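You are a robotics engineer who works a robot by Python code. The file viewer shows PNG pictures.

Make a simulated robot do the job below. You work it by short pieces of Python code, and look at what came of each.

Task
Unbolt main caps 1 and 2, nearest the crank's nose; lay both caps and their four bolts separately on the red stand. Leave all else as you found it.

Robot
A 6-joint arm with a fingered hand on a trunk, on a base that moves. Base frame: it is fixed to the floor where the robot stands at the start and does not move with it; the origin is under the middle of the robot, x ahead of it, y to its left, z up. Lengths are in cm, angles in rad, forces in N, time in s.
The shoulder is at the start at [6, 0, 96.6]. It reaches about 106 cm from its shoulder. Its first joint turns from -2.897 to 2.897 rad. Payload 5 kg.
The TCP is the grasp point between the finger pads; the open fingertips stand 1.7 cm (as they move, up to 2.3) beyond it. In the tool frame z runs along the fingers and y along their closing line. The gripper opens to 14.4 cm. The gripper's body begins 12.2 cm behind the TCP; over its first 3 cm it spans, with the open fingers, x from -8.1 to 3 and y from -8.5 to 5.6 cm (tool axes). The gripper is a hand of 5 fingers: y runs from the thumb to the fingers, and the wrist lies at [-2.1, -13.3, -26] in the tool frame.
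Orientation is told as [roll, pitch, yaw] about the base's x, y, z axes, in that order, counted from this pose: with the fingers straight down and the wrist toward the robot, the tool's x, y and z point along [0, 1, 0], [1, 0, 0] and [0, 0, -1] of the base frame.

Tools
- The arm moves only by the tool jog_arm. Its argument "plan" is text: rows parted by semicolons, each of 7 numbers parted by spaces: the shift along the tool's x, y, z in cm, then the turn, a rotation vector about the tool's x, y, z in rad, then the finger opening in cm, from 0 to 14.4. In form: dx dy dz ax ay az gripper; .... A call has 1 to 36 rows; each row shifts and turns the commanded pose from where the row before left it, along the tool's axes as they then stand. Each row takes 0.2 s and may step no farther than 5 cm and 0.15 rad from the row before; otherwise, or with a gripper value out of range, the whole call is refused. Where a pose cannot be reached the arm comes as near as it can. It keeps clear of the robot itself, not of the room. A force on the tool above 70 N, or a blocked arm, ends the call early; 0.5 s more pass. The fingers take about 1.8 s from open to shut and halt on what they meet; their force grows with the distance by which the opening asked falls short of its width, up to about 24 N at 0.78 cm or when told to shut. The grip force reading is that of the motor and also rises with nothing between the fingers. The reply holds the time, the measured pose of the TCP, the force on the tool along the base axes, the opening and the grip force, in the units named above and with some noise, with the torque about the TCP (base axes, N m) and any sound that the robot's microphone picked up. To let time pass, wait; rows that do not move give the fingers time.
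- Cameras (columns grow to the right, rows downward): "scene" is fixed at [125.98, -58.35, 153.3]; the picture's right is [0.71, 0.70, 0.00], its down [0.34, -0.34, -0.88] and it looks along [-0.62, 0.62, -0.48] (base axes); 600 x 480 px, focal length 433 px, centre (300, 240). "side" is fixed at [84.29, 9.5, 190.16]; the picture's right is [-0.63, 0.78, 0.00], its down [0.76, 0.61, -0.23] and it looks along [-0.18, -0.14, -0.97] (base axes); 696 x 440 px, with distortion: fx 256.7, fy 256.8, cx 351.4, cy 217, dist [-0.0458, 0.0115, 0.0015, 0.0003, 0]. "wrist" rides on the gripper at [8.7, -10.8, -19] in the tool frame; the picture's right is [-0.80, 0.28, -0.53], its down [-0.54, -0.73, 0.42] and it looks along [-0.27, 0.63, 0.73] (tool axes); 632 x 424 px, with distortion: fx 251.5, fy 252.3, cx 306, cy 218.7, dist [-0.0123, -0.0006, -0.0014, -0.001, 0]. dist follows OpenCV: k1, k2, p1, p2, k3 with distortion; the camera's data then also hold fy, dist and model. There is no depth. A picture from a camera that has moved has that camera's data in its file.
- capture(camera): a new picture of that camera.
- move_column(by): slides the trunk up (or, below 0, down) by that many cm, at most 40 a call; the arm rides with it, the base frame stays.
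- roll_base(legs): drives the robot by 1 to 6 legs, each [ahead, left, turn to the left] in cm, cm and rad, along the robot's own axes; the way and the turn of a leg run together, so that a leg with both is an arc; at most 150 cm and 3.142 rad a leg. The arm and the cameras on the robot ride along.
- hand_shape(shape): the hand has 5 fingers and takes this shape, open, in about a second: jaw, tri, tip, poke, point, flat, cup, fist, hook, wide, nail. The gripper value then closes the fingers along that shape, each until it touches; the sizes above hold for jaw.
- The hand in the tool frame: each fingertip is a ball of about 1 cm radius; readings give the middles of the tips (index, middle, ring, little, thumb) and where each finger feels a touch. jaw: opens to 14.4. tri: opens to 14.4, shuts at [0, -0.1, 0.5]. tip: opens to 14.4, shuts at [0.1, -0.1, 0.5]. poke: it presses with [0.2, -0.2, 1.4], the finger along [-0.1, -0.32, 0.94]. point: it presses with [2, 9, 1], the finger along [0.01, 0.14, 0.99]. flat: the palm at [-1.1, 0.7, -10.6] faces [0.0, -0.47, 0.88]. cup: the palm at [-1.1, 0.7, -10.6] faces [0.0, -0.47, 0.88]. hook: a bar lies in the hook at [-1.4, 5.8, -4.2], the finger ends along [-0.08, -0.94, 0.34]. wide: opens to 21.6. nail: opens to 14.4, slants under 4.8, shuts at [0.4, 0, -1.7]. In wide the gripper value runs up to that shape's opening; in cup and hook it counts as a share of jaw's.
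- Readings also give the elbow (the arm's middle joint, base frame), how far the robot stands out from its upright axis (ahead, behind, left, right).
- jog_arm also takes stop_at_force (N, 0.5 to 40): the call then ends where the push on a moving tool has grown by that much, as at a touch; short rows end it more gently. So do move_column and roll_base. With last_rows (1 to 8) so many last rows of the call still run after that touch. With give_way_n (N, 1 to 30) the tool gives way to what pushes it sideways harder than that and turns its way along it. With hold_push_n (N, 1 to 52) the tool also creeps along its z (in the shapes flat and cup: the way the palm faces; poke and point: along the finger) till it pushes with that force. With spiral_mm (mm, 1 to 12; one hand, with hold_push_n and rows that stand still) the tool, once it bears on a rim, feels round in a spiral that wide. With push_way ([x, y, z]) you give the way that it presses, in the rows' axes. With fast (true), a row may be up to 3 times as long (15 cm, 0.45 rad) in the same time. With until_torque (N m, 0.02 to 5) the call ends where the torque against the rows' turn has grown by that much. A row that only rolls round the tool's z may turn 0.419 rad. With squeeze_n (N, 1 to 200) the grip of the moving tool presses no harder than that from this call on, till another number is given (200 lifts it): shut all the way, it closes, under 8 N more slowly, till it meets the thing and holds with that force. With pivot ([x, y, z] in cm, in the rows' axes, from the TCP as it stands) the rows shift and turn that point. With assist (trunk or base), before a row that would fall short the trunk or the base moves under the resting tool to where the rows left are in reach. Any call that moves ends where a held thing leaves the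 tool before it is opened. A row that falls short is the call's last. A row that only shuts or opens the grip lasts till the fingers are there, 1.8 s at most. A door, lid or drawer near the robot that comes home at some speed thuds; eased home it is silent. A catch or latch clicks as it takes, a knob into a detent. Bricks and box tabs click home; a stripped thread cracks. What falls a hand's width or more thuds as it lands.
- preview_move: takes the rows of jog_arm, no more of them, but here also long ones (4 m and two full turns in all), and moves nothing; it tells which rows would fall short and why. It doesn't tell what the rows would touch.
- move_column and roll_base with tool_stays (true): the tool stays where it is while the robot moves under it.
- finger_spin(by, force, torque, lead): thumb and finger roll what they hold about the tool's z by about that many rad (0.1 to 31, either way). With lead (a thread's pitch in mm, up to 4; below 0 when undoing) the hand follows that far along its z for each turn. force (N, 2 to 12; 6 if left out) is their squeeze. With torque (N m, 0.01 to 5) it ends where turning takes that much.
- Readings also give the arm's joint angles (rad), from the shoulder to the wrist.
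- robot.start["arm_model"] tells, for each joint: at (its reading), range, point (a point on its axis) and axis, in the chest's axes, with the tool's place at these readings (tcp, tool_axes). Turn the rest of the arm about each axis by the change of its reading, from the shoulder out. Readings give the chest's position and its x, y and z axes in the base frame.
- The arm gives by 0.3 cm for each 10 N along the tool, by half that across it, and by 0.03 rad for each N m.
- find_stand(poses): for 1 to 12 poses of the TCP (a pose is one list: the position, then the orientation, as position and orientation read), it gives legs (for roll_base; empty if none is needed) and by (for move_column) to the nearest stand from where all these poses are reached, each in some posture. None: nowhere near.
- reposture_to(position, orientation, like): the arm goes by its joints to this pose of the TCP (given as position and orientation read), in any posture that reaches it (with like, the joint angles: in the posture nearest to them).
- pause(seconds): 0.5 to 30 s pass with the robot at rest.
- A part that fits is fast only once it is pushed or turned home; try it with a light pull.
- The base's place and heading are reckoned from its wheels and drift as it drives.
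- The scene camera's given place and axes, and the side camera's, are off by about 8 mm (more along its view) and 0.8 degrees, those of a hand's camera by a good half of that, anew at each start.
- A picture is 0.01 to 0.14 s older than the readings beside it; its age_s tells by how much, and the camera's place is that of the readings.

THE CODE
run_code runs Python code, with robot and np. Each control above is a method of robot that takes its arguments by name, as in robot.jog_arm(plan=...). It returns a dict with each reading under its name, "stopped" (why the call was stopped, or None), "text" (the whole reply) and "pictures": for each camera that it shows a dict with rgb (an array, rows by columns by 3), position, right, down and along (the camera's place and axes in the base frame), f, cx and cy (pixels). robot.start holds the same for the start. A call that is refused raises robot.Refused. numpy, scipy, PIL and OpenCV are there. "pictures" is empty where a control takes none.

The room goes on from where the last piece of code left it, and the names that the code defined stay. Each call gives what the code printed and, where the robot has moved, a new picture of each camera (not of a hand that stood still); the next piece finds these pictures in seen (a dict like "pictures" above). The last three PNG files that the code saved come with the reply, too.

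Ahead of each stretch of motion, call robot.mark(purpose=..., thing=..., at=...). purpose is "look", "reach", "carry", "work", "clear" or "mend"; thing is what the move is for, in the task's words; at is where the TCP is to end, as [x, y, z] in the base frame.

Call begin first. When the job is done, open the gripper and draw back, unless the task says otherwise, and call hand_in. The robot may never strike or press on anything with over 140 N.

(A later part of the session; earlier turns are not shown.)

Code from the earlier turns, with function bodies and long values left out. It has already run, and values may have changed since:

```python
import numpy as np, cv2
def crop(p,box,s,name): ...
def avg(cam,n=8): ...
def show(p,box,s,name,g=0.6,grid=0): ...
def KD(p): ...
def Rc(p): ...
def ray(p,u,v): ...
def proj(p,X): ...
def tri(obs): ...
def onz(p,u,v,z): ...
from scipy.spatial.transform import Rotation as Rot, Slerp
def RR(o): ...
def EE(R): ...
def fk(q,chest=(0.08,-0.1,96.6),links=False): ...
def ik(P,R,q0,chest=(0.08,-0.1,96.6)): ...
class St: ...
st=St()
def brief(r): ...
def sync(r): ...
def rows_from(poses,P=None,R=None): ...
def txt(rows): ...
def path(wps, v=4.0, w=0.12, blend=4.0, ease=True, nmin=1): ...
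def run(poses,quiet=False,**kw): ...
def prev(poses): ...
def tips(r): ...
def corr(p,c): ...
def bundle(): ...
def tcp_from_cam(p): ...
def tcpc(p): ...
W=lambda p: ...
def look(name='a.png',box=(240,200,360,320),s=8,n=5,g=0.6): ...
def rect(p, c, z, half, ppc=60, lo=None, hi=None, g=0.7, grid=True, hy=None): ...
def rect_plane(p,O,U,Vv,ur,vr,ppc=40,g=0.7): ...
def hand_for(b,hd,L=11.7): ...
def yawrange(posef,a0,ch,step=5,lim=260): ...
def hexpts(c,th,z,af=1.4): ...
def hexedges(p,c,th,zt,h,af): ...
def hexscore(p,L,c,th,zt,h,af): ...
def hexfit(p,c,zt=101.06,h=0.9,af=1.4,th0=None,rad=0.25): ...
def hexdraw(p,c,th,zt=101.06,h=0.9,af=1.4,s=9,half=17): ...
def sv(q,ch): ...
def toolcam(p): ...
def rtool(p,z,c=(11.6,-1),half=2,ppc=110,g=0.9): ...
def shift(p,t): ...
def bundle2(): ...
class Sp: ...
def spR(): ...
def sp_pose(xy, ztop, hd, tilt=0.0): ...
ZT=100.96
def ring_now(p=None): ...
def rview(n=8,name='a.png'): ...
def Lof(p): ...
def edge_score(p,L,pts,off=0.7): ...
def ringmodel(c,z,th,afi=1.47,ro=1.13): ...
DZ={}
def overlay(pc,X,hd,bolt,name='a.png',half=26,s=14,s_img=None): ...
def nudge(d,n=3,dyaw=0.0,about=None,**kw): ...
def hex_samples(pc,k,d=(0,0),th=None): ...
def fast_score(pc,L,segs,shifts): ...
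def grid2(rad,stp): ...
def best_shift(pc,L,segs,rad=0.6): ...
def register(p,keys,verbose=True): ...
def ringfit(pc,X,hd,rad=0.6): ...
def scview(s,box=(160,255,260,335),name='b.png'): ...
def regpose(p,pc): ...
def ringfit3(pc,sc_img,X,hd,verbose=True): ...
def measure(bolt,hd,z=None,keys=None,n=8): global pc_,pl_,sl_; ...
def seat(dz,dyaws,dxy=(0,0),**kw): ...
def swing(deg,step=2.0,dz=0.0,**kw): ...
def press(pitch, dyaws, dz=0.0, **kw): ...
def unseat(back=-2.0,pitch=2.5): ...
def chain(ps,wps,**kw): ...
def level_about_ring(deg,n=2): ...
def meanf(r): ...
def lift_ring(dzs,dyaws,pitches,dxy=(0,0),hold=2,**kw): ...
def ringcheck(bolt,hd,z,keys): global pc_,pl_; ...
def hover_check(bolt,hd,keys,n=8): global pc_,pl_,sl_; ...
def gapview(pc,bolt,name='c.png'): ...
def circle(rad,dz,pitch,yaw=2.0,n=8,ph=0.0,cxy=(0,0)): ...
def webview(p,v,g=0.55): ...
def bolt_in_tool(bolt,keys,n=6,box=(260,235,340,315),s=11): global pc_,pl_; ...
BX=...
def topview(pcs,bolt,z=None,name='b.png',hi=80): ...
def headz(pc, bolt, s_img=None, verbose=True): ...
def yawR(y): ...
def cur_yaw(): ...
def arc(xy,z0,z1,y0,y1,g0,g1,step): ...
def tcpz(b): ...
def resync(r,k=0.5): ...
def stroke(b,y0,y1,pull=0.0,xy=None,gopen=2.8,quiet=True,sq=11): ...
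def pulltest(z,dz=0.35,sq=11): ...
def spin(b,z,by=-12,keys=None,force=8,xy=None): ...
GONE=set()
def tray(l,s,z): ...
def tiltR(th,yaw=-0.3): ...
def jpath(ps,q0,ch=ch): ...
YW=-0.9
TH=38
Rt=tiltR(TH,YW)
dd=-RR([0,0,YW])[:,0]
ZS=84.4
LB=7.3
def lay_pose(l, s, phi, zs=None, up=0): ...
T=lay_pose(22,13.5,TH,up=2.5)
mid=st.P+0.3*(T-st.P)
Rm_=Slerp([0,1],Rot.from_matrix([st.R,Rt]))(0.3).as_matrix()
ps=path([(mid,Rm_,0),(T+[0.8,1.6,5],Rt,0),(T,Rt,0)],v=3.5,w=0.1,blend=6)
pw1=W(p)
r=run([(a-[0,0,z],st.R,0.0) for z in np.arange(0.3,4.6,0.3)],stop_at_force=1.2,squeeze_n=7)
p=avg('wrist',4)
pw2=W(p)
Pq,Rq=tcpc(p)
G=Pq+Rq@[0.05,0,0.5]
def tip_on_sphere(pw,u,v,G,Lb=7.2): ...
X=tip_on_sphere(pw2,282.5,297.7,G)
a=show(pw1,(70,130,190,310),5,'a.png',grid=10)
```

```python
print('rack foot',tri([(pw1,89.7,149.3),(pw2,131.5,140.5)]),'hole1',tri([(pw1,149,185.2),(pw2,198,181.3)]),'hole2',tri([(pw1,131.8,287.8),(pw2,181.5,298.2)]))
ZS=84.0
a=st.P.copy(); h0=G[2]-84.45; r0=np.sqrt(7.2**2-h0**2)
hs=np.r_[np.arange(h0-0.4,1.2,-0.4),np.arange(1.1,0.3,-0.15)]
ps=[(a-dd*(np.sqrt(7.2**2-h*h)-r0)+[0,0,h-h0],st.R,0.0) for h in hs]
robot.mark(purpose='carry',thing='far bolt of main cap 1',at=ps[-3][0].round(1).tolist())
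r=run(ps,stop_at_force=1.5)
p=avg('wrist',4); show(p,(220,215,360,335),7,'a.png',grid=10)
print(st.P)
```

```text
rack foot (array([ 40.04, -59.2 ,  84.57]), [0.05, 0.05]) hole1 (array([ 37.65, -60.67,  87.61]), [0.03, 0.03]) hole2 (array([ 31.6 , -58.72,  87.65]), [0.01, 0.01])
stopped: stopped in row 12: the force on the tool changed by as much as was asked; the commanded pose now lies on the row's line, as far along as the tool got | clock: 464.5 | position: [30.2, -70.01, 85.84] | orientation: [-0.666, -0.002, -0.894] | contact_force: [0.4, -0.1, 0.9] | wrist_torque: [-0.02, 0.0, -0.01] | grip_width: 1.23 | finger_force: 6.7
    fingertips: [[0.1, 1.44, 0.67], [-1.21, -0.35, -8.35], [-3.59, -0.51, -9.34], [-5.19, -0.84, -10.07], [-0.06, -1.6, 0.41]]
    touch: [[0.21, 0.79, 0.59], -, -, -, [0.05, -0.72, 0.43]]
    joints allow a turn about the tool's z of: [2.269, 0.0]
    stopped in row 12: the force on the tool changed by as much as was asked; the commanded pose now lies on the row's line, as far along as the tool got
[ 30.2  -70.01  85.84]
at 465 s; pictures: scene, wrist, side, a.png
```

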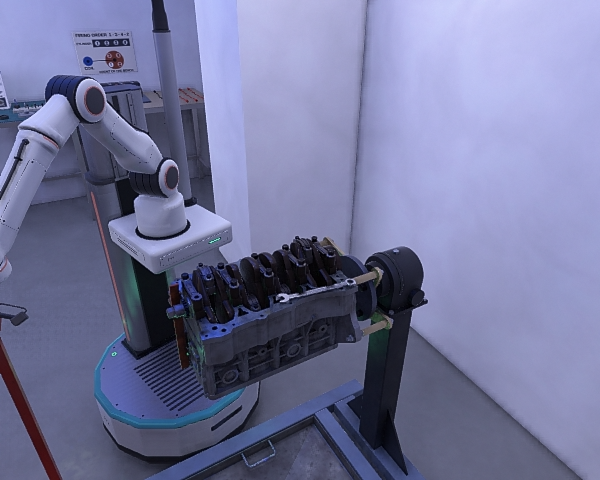

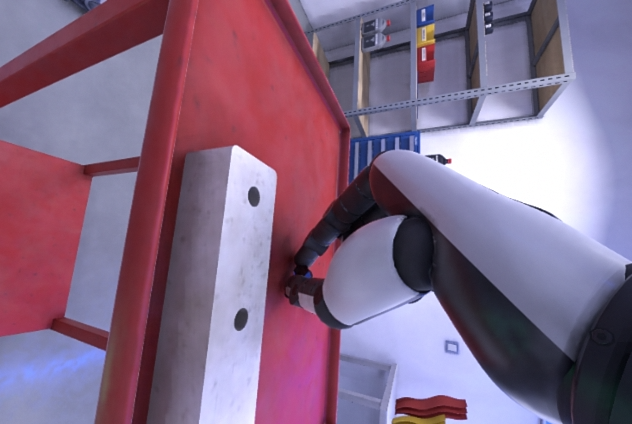

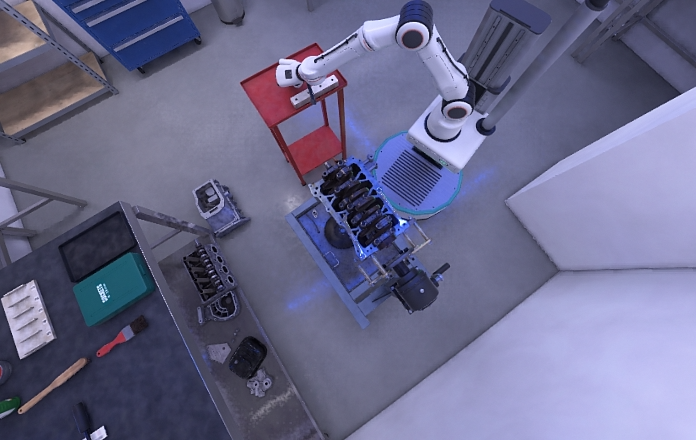

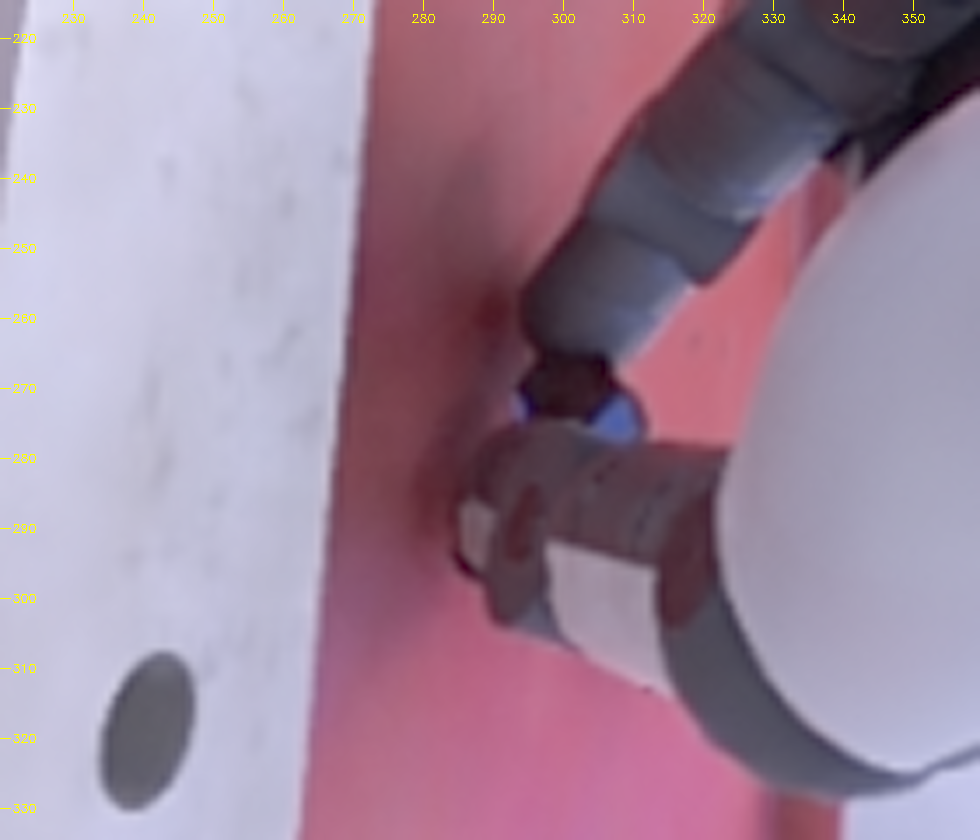

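```python
ZS=84.2
a=st.P.copy(); R25=RR([0,0,-0.436])
robot.mark(purpose='clear',thing='far bolt of main cap 1',at=(a+[0,0,3]).round(1).tolist())
st.g=1.2
r=run([(a+[0,0,0.03],st.R,1.7),(a+[0,0,0.08],st.R,2.3),(a+[0,0,0.2],st.R,2.9),(a+[0,0,0.6],st.R,3.0),(a+[0.1,0.1,1.6],st.R,3.0),(a+[0.3,0.3,3.2],st.R,3.0)],quiet=True)
pb=avg('wrist',2); show(pb,(200,215,360,335),6,'b.png',grid=10)
T=np.r_[BX['2b']+[-0.1,-0.1],103.6]
robot.mark(purpose='reach',thing='far bolt of main cap 2',at=np.r_[BX['2b'],101.5].tolist())
Rm_=Slerp([0,1],Rot.from_matrix([st.R,R25]))([0.1,0.75]).as_matrix()
ps=path([(a+[3,5,9],Rm_[0],3.0),(np.array([54,-34,108.5]),Rm_[1],3.0),(T+[0,0,4],R25,3.0),(T,R25,3.0)],v=3.6,w=0.1,blend=5)
print(len(ps)); r=run(ps+[ps[-1]])
resync(r,0.7)
Pq,Rq=bolt_in_tool('2b',['1a','2a','2b','3a','3b'],n=8,box=(240,235,330,325),s=10)
```

```text
23
stopped: None | clock: 472.8 | position: [62.84, -14.26, 103.57] | orientation: [0.001, -0.003, -0.439] | contact_force: [0.0, 0.0, -0.4] | wrist_torque: [0.02, 0.0, -0.04] | grip_width: 3.01 | finger_force: 0.0
    fingertips: [[-0.02, 2.49, 0.59], [-1.24, -0.44, -6.67], [-3.45, -1.02, -7.81], [-5.12, -1.19, -8.77], [0.06, -2.59, 0.34]]
    joints allow a turn about the tool's z of: [2.269, -2.094]
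cam shift [-0.1   0.11] {'1a': [-0.08, -0.14], '2a': [-0.05, -0.03], '2b': [0.05, -0.07], '3a': [0.04, 0.01], '3b': [0.02, 0.06]}
tcp [ 62.86 -14.06 103.59] cmd [ 62.87 -14.28 103.59] bolt in tool [-0.08  0.19  2.64]
at 473 s; pictures: scene, wrist, side, b.png, a.png
```

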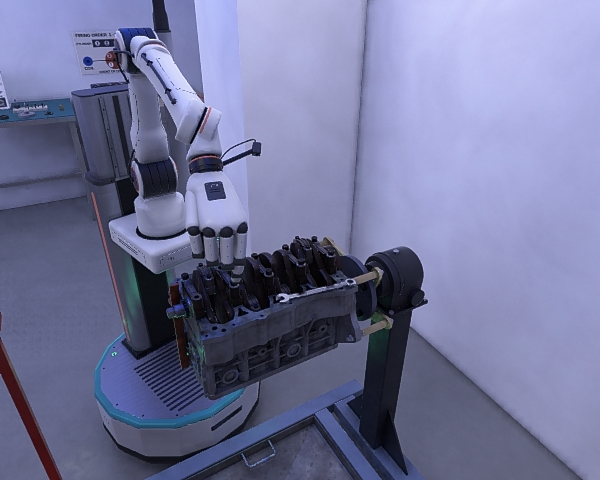

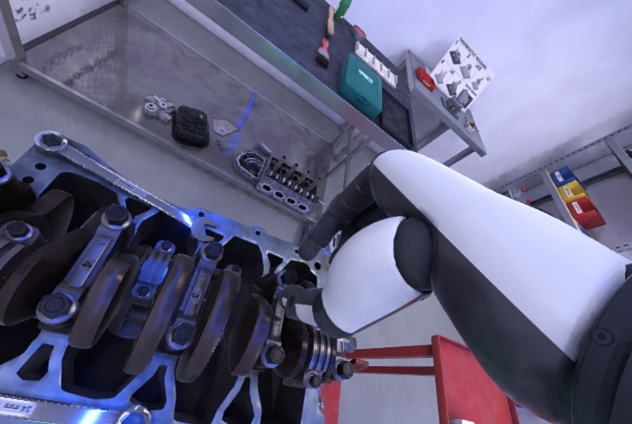

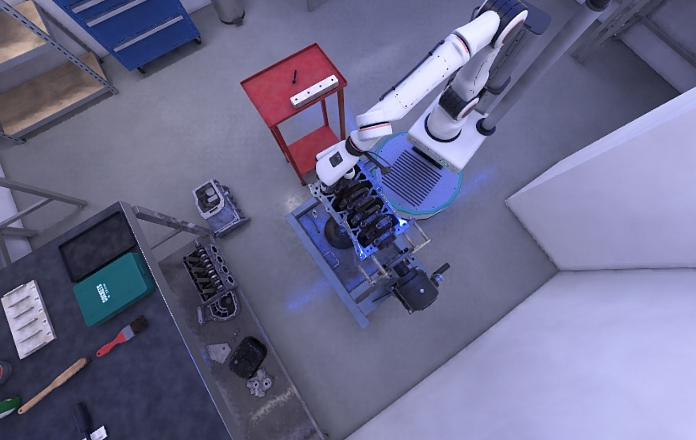

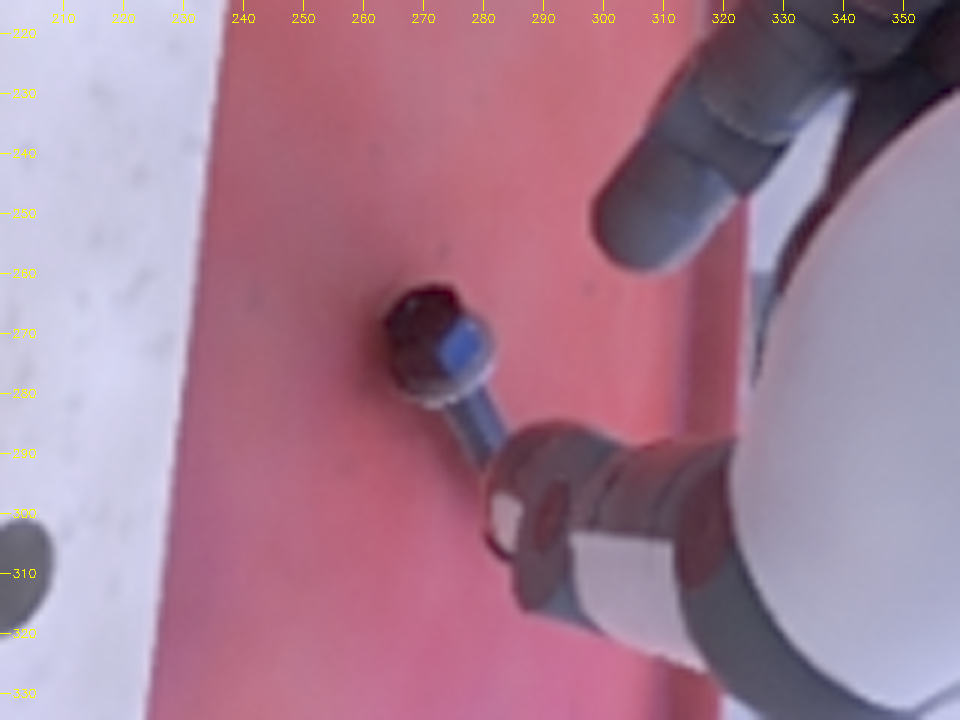

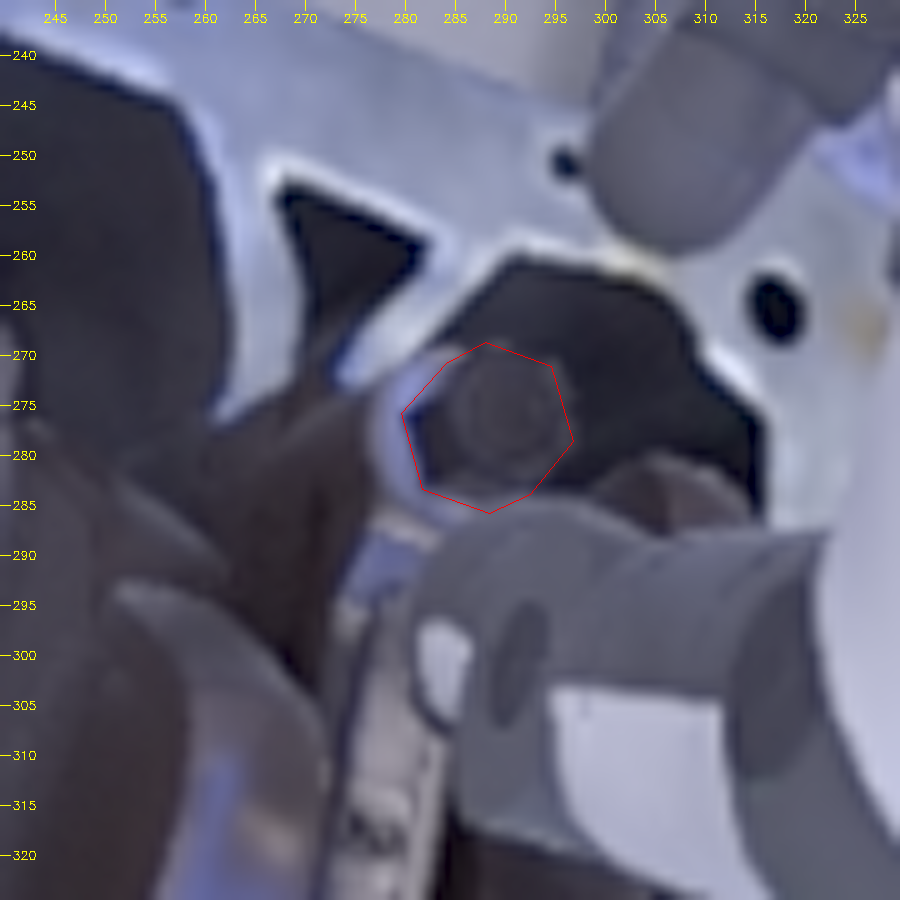

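```python
xy=np.array([63.0,-14.33])
robot.mark(purpose='reach',thing='far bolt of main cap 2',at=[63.0,-14.3,101.5])
r=run([(np.r_[xy,z],st.R,g) for z,g in [(103.1,2.8),(102.5,2.5),(102.0,2.3),(101.7,2.1),(101.5,2.0)]],stop_at_force=3)
if not r['stopped']:
    robot.mark(purpose='work',thing='far bolt of main cap 2',at=[63.0,-14.3,101.5])
    DZ['2b']=0.0
    r,bb=spin('2b',101.5,xy=xy,keys=['1a','2a','3a','3b','4a'])
```

```text
stopped: None | clock: 474.3 | position: [63.0, -14.31, 101.52] | orientation: [-0.001, -0.002, -0.439] | contact_force: [0.4, -0.6, -0.1] | wrist_torque: [-0.03, -0.04, -0.01] | grip_width: 2.24 | finger_force: 0.1
    fingertips: [[0.09, 2.08, 0.47], [-1.22, -0.59, -6.64], [-3.45, -1.02, -7.81], [-5.17, -1.15, -8.78], [0.0, -2.12, 0.45]]
    joints allow a turn about the tool's z of: [2.269, 0.0]
spin: t 501.0 None pos [63.0, -14.31, 101.53] [-0.001, -0.002, -0.439] w 1.68 F [-0.59 -0.05  0.19] ['fingertips: [[0.77, 1.77, 0.48], [-1.33, -0.48, -7.24], [-3.47, -0.91, -8.36], [-5.24, -1.01, -9.19], [-0.59, -1.99, 0.39]]', 'fingers rolled: -10.123', 'strokes: 12']
cam shift [-0.09  0.11] {'1a': [-0.09, -0.11], '2a': [-0.04, -0.04], '3a': [0.04, -0.02], '3b': [0.0, 0.02], '4a': [0.02, 0.04]}
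tcp [ 62.99 -14.22 101.4 ] cmd [ 63.   -14.33 101.5 ] bolt in tool [ 0.01 -0.    0.45]
hex 28 rise 0.34 score 26.7
at 501 s; pictures: scene, wrist, side, a.png
```

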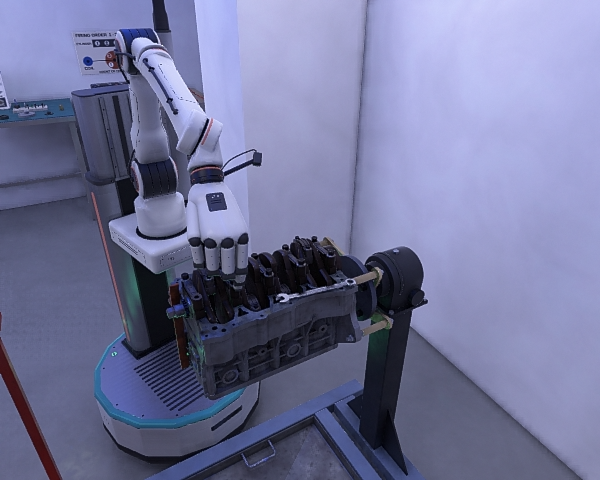

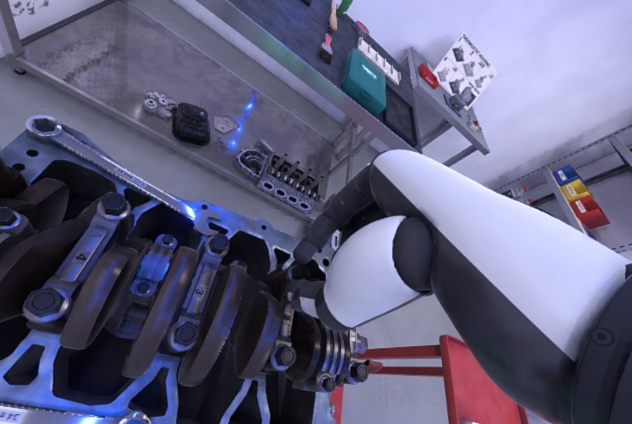

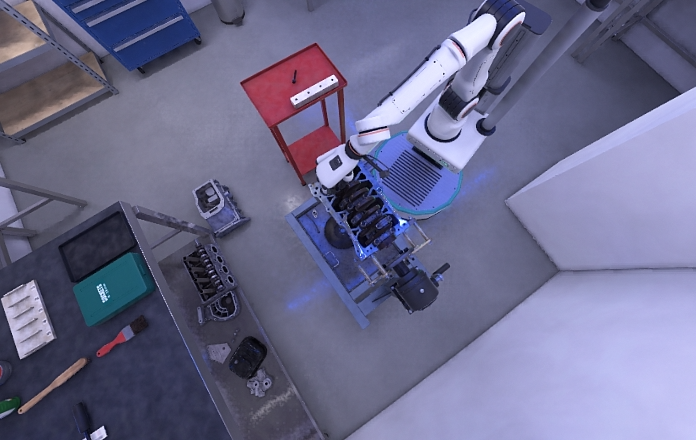

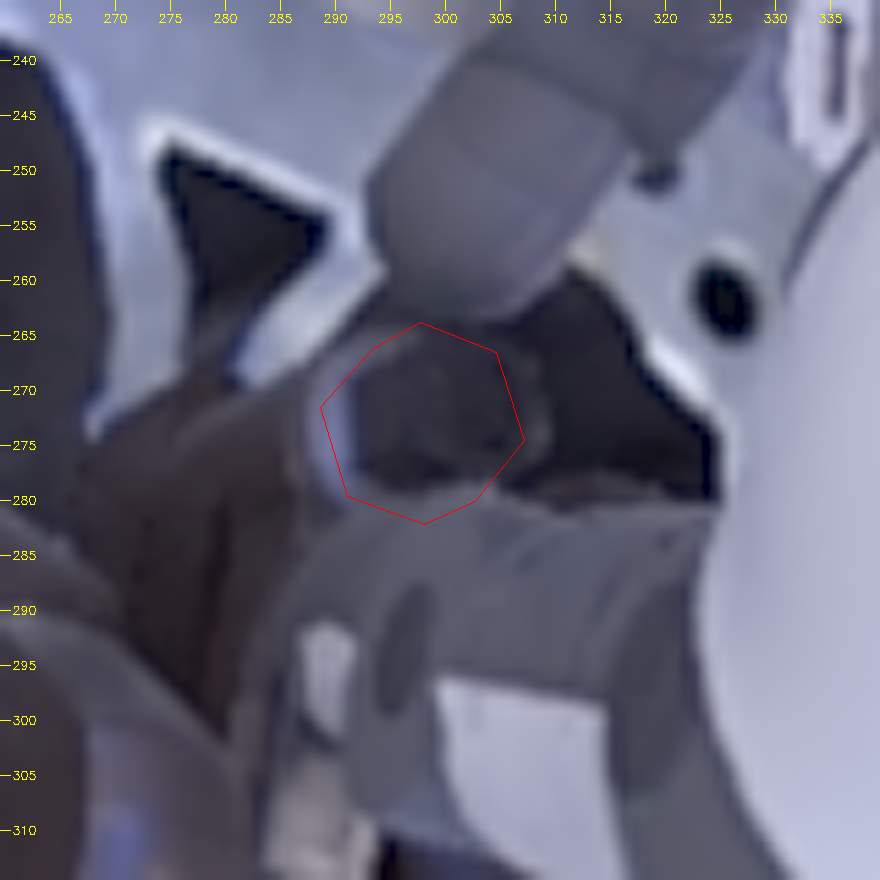

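```python
def rounds(b,n,rise,xy,keys,by=-12,force=8,off=0.5,step=0.245):
    for i in range(n):
        z=max(101.5,ZT+rise+off); DZ[b]=rise
        robot.mark(purpose='work',thing=NM[b],at=[round(float(xy[0]),1),round(float(xy[1]),1),round(z,1)])
        r,bb=spin(b,z,xy=xy,keys=keys,by=by,force=force)
        meas=bb[2]-0.12; pred=rise+step*abs(r['fingers rolled'])/10.4
        print('   -> predicted',round(pred,2),'measured',round(meas,2))
        if r['stopped'] or abs(meas-pred)>0.25 or np.abs(meanf(r)).max()>4: return r,meas
        rise=0.7*pred+0.3*meas
    return r,rise
NM={'1a':'near bolt of main cap 1','2a':'near bolt of main cap 2','1b':'far bolt of main cap 1','2b':'far bolt of main cap 2'}
r,rise=rounds('2b',3,0.25,xy,['1a','2a','3a','3b','4a']); print(rise)
```

```text
spin: t 528.2 None pos [63.18, -14.38, 101.71] [-0.001, -0.002, -0.439] w 1.1 F [ 0.74 -0.86  0.24] ['fingertips: [[0.79, 1.53, 0.67], [-1.16, -0.3, -7.11], [-3.48, -0.9, -8.4], [-5.15, -1.01, -9.38], [-0.68, -1.91, 0.41]]', 'fingers rolled: -10.123', 'strokes: 12']
cam shift [-0.1   0.13] {'1a': [-0.08, -0.13], '2a': [-0.04, -0.07], '3a': [0.04, -0.03], '3b': [0.02, 0.02], '4a': [0.03, 0.05]}
tcp [ 63.01 -14.26 101.66] cmd [ 63.   -14.33 101.71] bolt in tool [ 0.04 -0.03  0.71]
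hex 36 rise 0.65 score 26.5
   -> predicted 0.49 measured 0.53
spin: t 555.5 None pos [62.95, -14.23, 101.9] [-0.001, -0.002, -0.439] w 0.8 F [ 0.55 -0.34  0.07] ['fingertips: [[0.83, 1.67, 0.7], [-1.21, -0.48, -7.2], [-3.52, -0.83, -8.33], [-5.23, -0.97, -9.3], [-0.75, -1.77, 0.53]]', 'fingers rolled: -9.791', 'strokes: 12']
cam shift [-0.02  0.09] {'1a': [-0.1, -0.07], '2a': [-0.05, -0.03], '3a': [0.03, -0.01], '3b': [0.01, 0.02], '4a': [0.03, 0.04]}
tcp [ 62.98 -14.28 101.85] cmd [ 63.   -14.33 101.96] bolt in tool [ 0.06 -0.01  0.9 ]
hex 16 rise 0.88 score 24.3
   -> predicted 0.73 measured 0.76
spin: t 583.0 None pos [63.11, -14.49, 102.09] [-0.001, -0.002, -0.439] w 1.35 F [-0.06 -0.55  0.02] ['fingertips: [[0.88, 1.55, 0.65], [-1.21, -0.53, -7.27], [-3.59, -0.95, -8.41], [-5.17, -1.02, -9.23], [-0.65, -1.81, 0.4]]', 'fingers rolled: -10.105', 'strokes: 12']
cam shift [-0.06 -0.02] {'1a': [-0.1, -0.17], '2a': [-0.05, -0.07], '3a': [0.03, -0.03], '3b': [0.0, 0.01], '4a': [0.02, 0.04]}
tcp [ 63.01 -14.28 102.12] cmd [ 63.   -14.33 102.2 ] bolt in tool [ 0.06 -0.04  1.17]
hex 44 rise 1.22 score 26.9
   -> predicted 0.98 measured 1.1
1.0150248557692312
at 583 s; pictures: scene, wrist, side, a.png
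```

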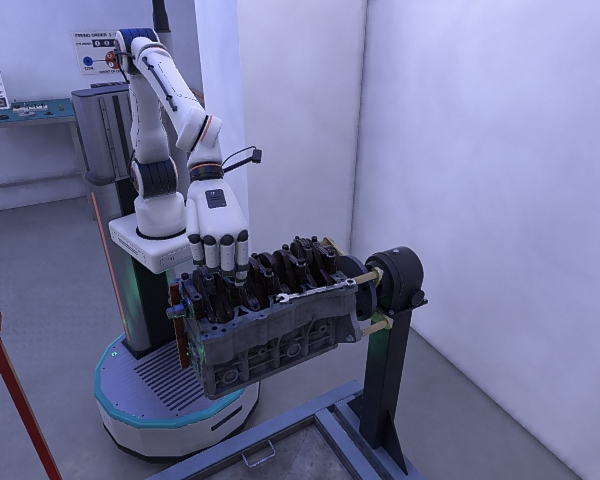

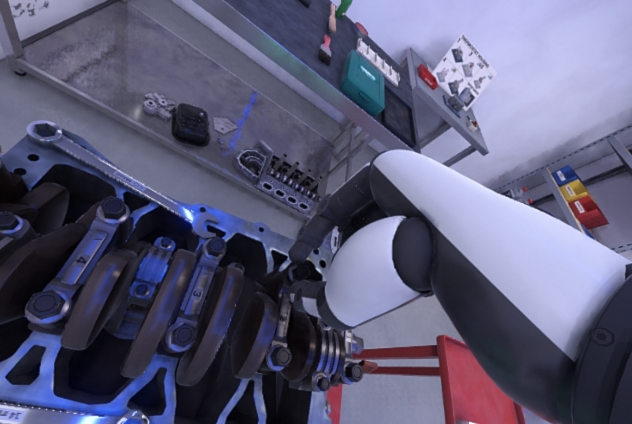

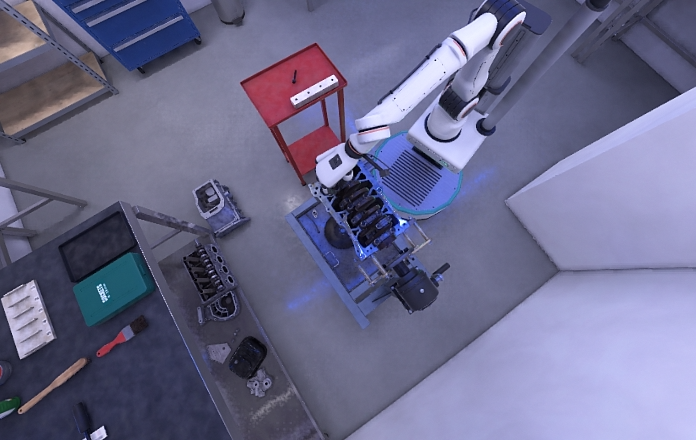

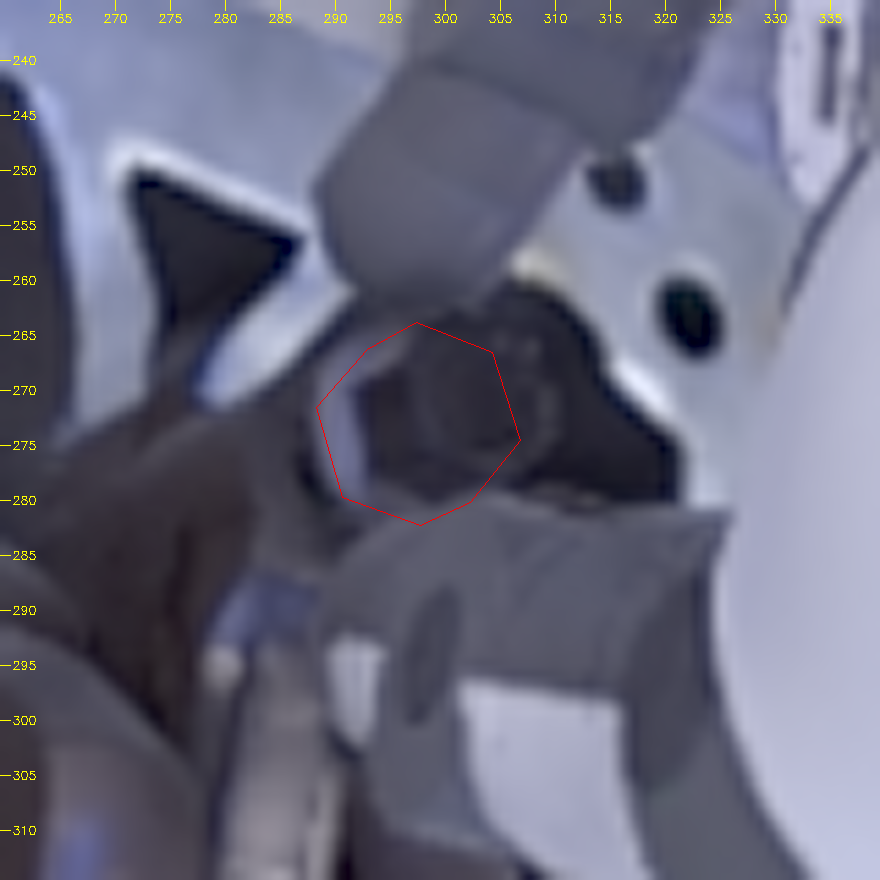

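```python
r,rise=rounds('2b',3,1.05,xy,['1a','2a','3a','3b','4a']); print(rise)
```

```text
spin: t 610.4 None pos [63.07, -14.47, 102.62] [-0.001, -0.002, -0.439] w 1.63 F [-0.11  0.01  0.15] ['fingertips: [[0.73, 1.69, 0.61], [-1.21, -0.43, -7.26], [-3.53, -0.9, -8.4], [-5.38, -0.96, -9.27], [-0.56, -1.85, 0.41]]', 'fingers rolled: -9.948', 'strokes: 12']
cam shift [-0.21 -0.07] {'1a': [-0.1, -0.1], '2a': [-0.05, -0.04], '3a': [0.03, -0.03], '3b': [0.0, 0.02], '4a': [0.03, 0.04]}
tcp [ 62.97 -14.27 102.36] cmd [ 63.   -14.33 102.51] bolt in tool [ 0.06 -0.    1.41]
hex 32 rise 1.47 score 26.7
   -> predicted 1.28 measured 1.35
spin: t 637.6 None pos [62.92, -14.41, 102.7] [-0.001, -0.002, -0.439] w 1.2 F [-0.42  0.05  0.7 ] ['fingertips: [[0.83, 1.71, 0.61], [-1.17, -0.32, -7.26], [-3.46, -0.91, -8.34], [-5.2, -0.99, -9.37], [-0.87, -1.83, 0.36]]', 'fingers rolled: -9.739', 'strokes: 12']
cam shift [-0.07  0.01] {'1a': [-0.09, -0.06], '2a': [-0.05, -0.02], '3a': [0.04, -0.07], '3b': [-0.02, 0.02], '4a': [0.02, 0.02]}
tcp [ 62.97 -14.28 102.57] cmd [ 63.   -14.33 102.76] bolt in tool [0.07 0.   1.62]
hex 28 rise 2.22 score 27.7
   -> predicted 1.53 measured 2.1
2.1040463461538472
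at 638 s; pictures: scene, wrist, side, a.png
```

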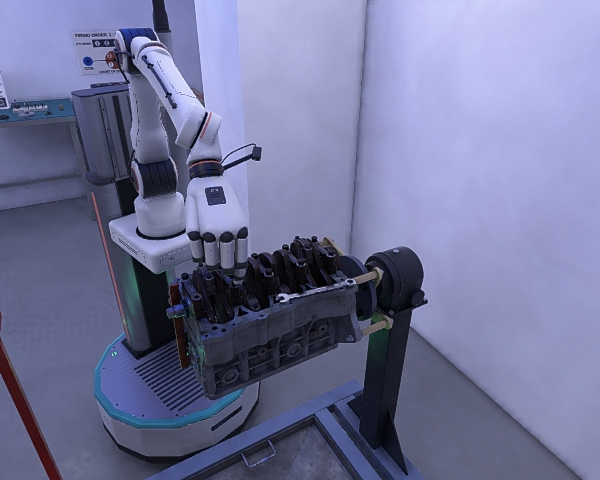

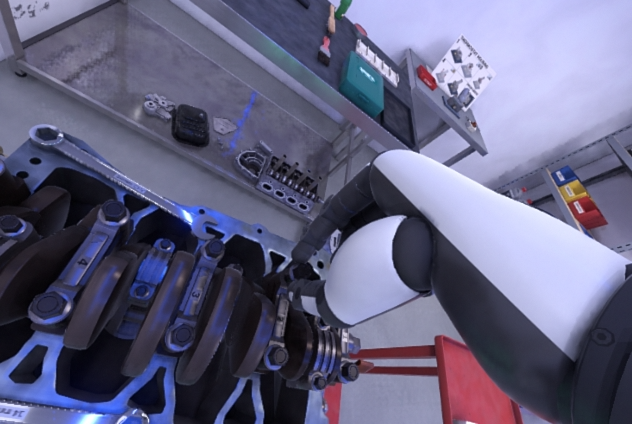

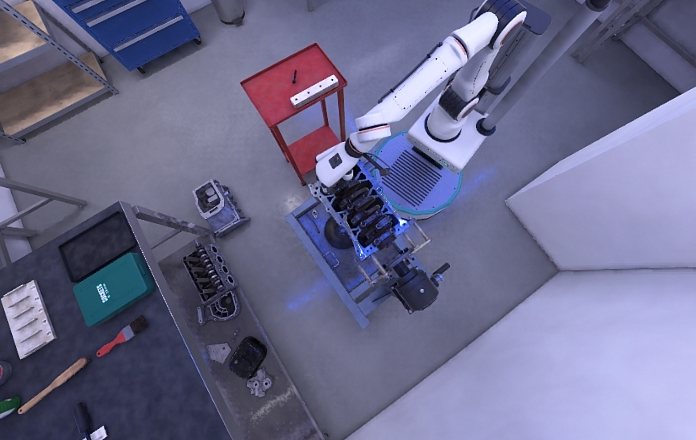

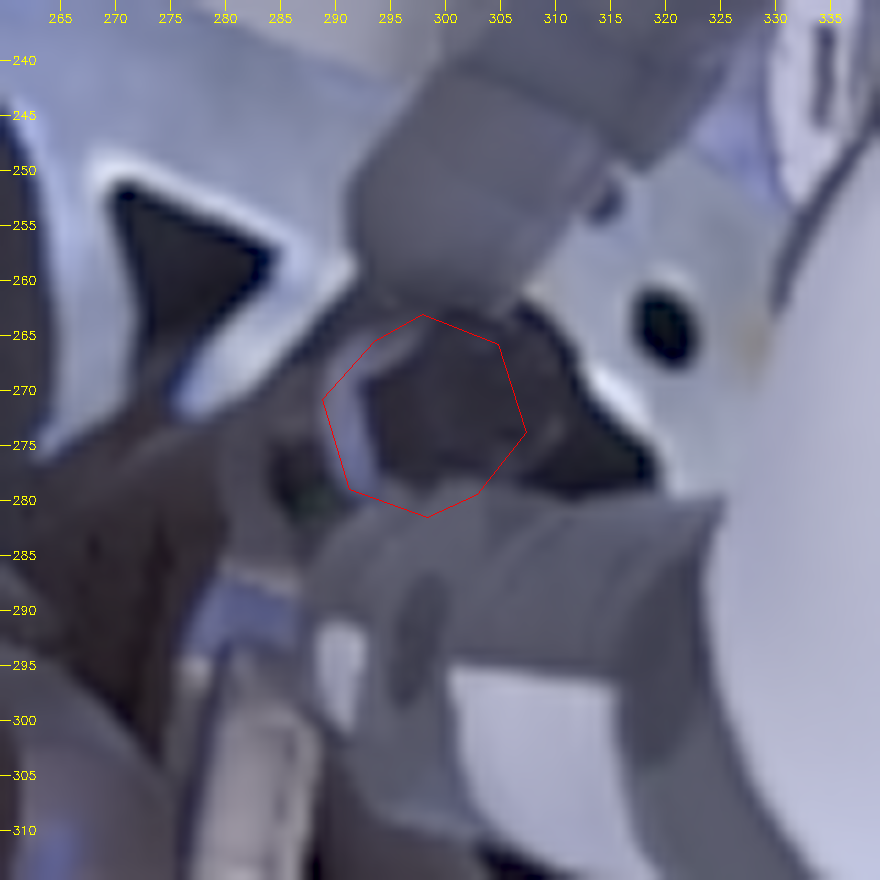

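```python
r,rise=rounds('2b',1,1.6,xy,['1a','2a','3a','3b','4a']); print(rise)
def draw_out(b,zg=103.0):
    robot.mark(purpose='carry',thing=NM[b],at=[round(float(st.P[0]),1),round(float(st.P[1]),1),110.5])
    r=pulltest(zg,dz=0.45)
    if meanf(r)[2]<-2.5 or r['stopped']: print('still held'); return False
    a=st.P.copy()
    r=run([(a+[0,0,z],st.R,0.0) for z in np.arange(0.5,5.6,0.5)],stop_at_force=5)
    return not r['stopped']
ok=draw_out('2b')
p=avg('wrist',3); show(p,(230,215,370,335),7,'b.png',grid=10)
```

```text
spin: t 664.9 None pos [63.0, -14.44, 102.98] [-0.001, -0.003, -0.439] w 1.29 F [-0.22  0.15  0.26] ['fingertips: [[0.85, 1.73, 0.68], [-1.28, -0.43, -7.18], [-3.52, -0.85, -8.31], [-5.19, -0.88, -9.33], [-0.71, -1.76, 0.51]]', 'fingers rolled: -9.913', 'strokes: 12']
cam shift [-0.04  0.07] {'1a': [-0.08, -0.16], '2a': [-0.04, -0.07], '3a': [0.06, -0.1], '3b': [0.02, 0.02], '4a': [0.02, 0.05]}
tcp [ 63.   -14.23 102.98] cmd [ 63.   -14.33 103.06] bolt in tool [ 0.02 -0.01  2.03]
hex 36 rise 2.44 score 29.6
   -> predicted 1.83 measured 2.32
2.320000000000001
pull: F [ 0.04  0.03 -0.56] w 0.95 pos [63.05, -14.35, 103.33] None ['touch: [[0.09, 0.78, 0.6], -, -, -, [-0.05, -0.62, 0.55]]']
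stopped: None | clock: 669.8 | position: [63.15, -14.46, 108.93] | orientation: [-0.001, -0.003, -0.439] | contact_force: [0.1, -0.7, -0.4] | wrist_torque: [-0.02, -0.01, 0.03] | grip_width: 0.96 | finger_force: 11.0
    fingertips: [[0.14, 1.5, 0.49], [-1.24, -0.25, -8.3], [-3.58, -0.64, -9.32], [-5.29, -0.81, -10.1], [-0.02, -1.45, 0.42]]
    touch: [[0.03, 0.8, 0.57], -, -, -, [0.01, -0.6, 0.44]]
    joints allow a turn about the tool's z of: [1.92, -2.094]
at 670 s; pictures: scene, wrist, side, a.png, b.png
```

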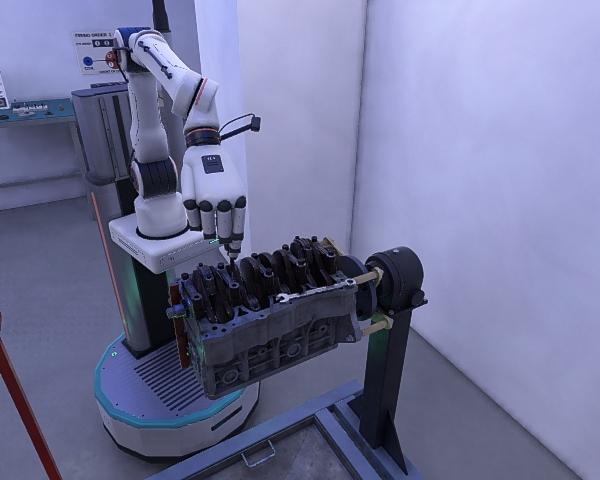

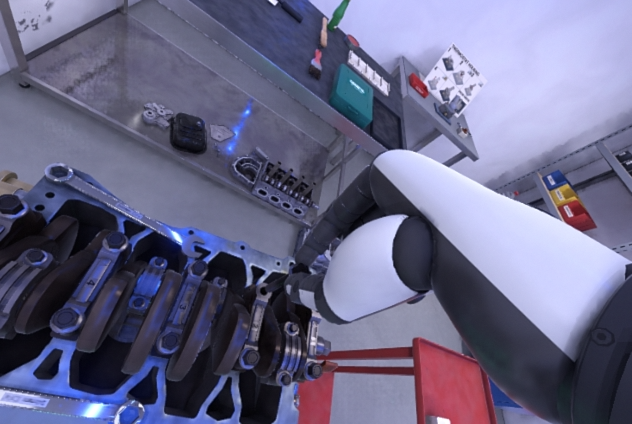

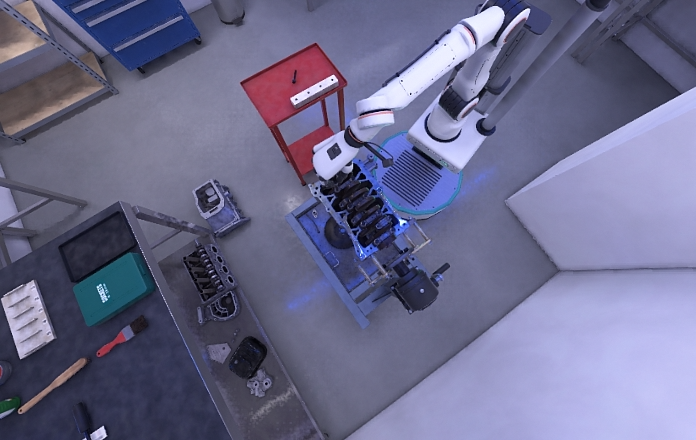

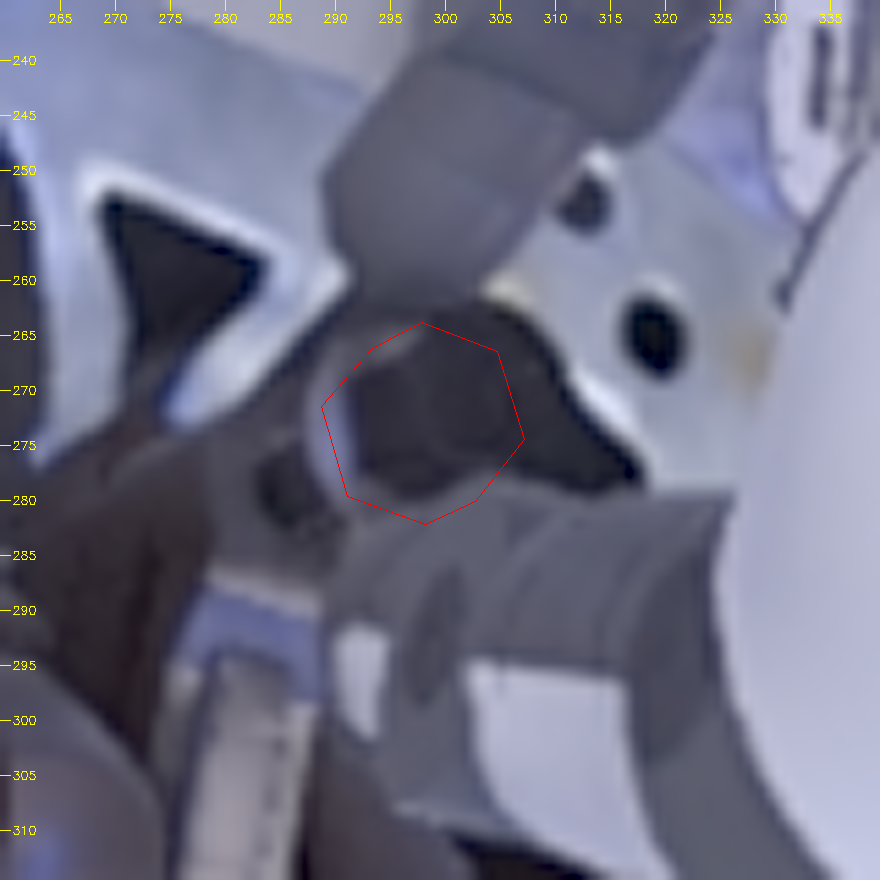

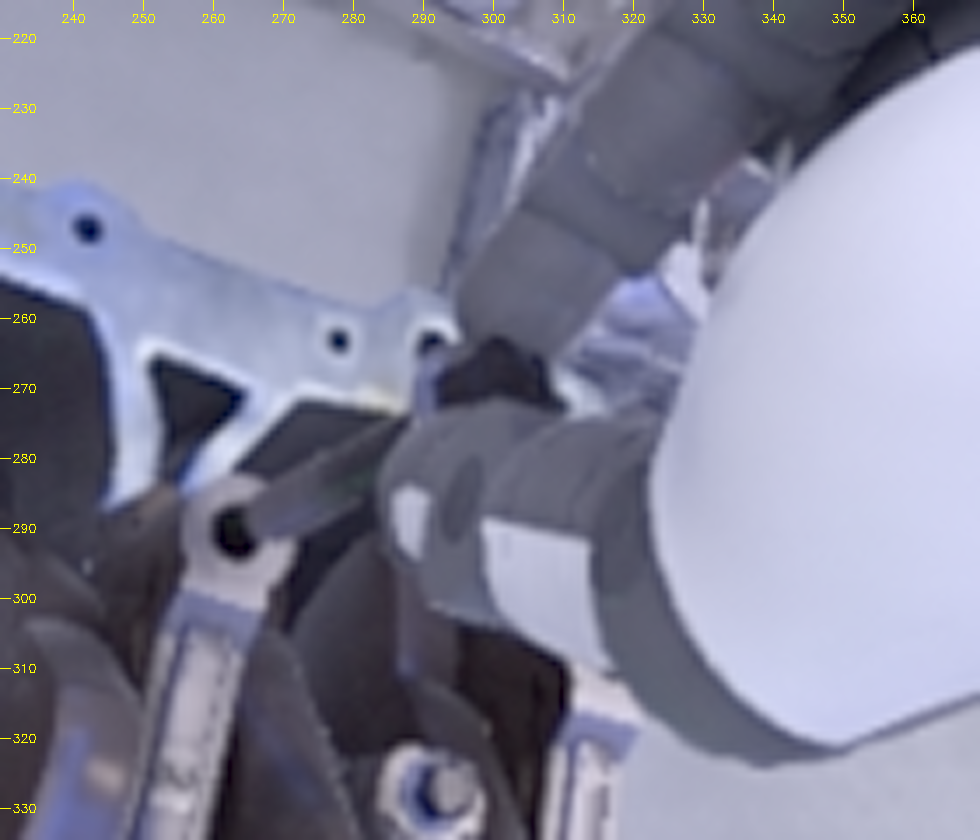

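```python
GONE.add('2b')
def carry_bolt(b,l,s=13.5):
    T=lay_pose(l,s,TH,up=2.0)+[-0.3,0.25,0]
    robot.mark(purpose='carry',thing=NM[b],at=lay_pose(l,s,86).round(1).tolist())
    a=st.P.copy(); top=np.r_[a[:2],113.0]
    f=(-30-a[1])/(T[1]-a[1]); mid=a+f*(T-a); mid[2]=113
    Rm_=Slerp([0,1],Rot.from_matrix([st.R,Rt]))(0.3).as_matrix()
    ps=path([(top,st.R,0),(mid,Rm_,0),(T+[0.8,1.6,5],Rt,0),(T,Rt,0)],v=3.5,w=0.1,blend=4)
    r=run(ps+[ps[-1]]); resync(r,0.8)
    global p
    p=avg('wrist',4); show(p,(200,215,360,335),6,'b.png',grid=10); return r
r=carry_bolt('2b',16)
```

```text
stopped: None | clock: 675.8 | position: [34.42, -71.97, 92.71] | orientation: [-0.663, 0.005, -0.899] | contact_force: [0.1, 0.8, -0.6] | wrist_torque: [0.03, -0.01, 0.01] | grip_width: 0.95 | finger_force: 11.0
    fingertips: [[0.14, 1.5, 0.49], [-1.24, -0.25, -8.3], [-3.65, -0.6, -9.31], [-5.16, -0.82, -10.1], [-0.02, -1.45, 0.42]]
    touch: [[0.12, 0.89, 0.64], -, -, -, [-0.05, -0.59, 0.51]]
    joints allow a turn about the tool's z of: [1.92, 0.0]
at 676 s; pictures: scene, wrist, side, b.png
```

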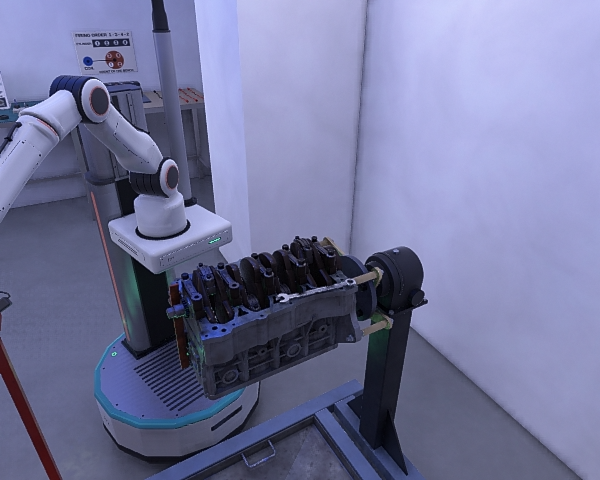

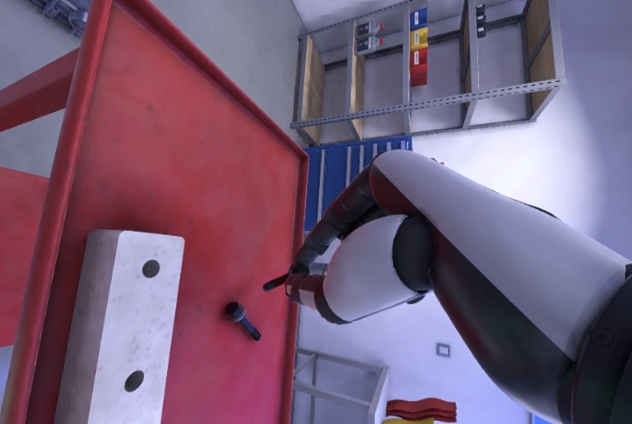

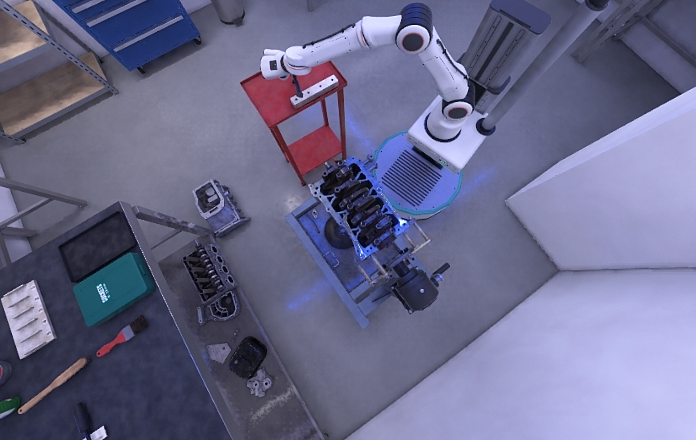

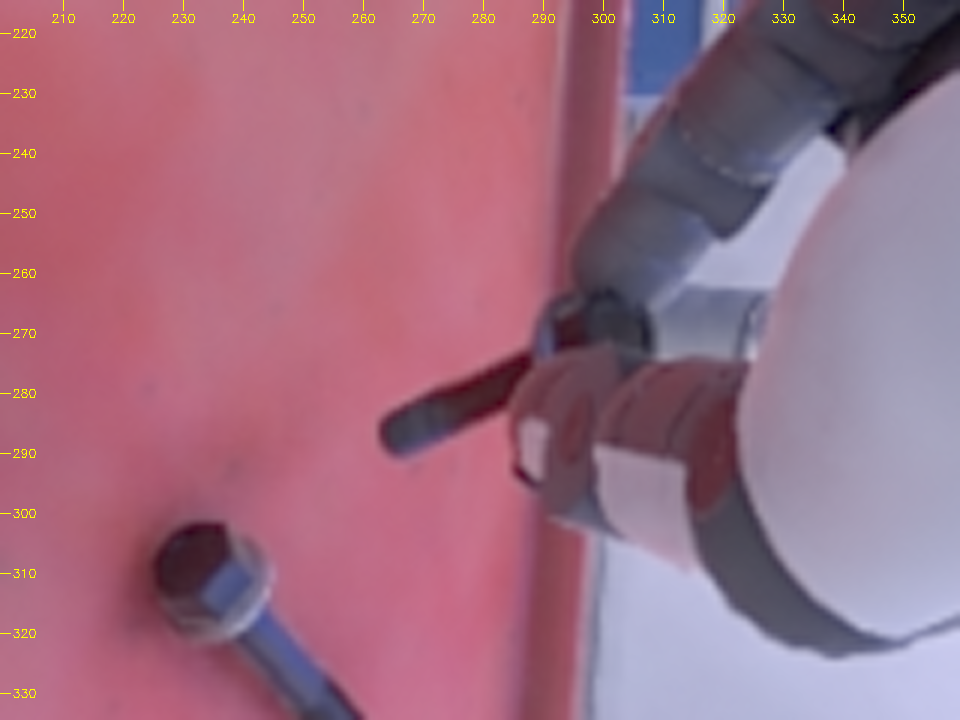

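```python
def lay_bolt(b):
    a=st.P.copy(); G0=a+0.5*Rt[:,2]
    h0=LB*np.cos(np.radians(TH)); r0=LB*np.sin(np.radians(TH)); zt=ZS+0.42
    down=G0[2]-(zt+h0)
    ps=[(a-[0,0,z],st.R,0.0) for z in np.linspace(0,down,5)[1:]]
    for h in np.r_[np.arange(h0-0.45,1.5,-0.45),np.arange(1.3,0.4,-0.15)]:
        ps.append((a-0.8*dd*(np.sqrt(LB**2-h*h)-r0)+[0,0,h-h0-down],st.R,0.0))
    robot.mark(purpose='carry',thing=NM[b],at=ps[-3][0].round(1).tolist())
    r=run(ps,stop_at_force=1.6,squeeze_n=7)
    global p
    p=avg('wrist',3); show(p,(200,215,360,335),6,'b.png',grid=10); return r
r=lay_bolt('2b')
```

```text
stopped: stopped in row 18: the force on the tool changed by as much as was asked; the commanded pose now lies on the row's line, as far along as the tool got | clock: 680.0 | position: [36.2, -70.52, 85.63] | orientation: [-0.662, 0.005, -0.901] | contact_force: [-0.4, -0.4, 1.2] | wrist_torque: [-0.01, 0.0, -0.01] | grip_width: 0.93 | finger_force: 7.2
    fingertips: [[0.23, 1.49, 0.51], [-1.24, -0.25, -8.3], [-3.65, -0.6, -9.31], [-5.16, -0.82, -10.1], [0.09, -1.63, 0.5]]
    touch: [[0.25, 0.81, 0.62], -, -, -, [0.1, -0.66, 0.67]]
    joints allow a turn about the tool's z of: [1.745, 0.0]
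    stopped in row 18: the force on the tool changed by as much as was asked; the commanded pose now lies on the row's line, as far along as the tool got
at 680 s; pictures: scene, wrist, side, b.png
```

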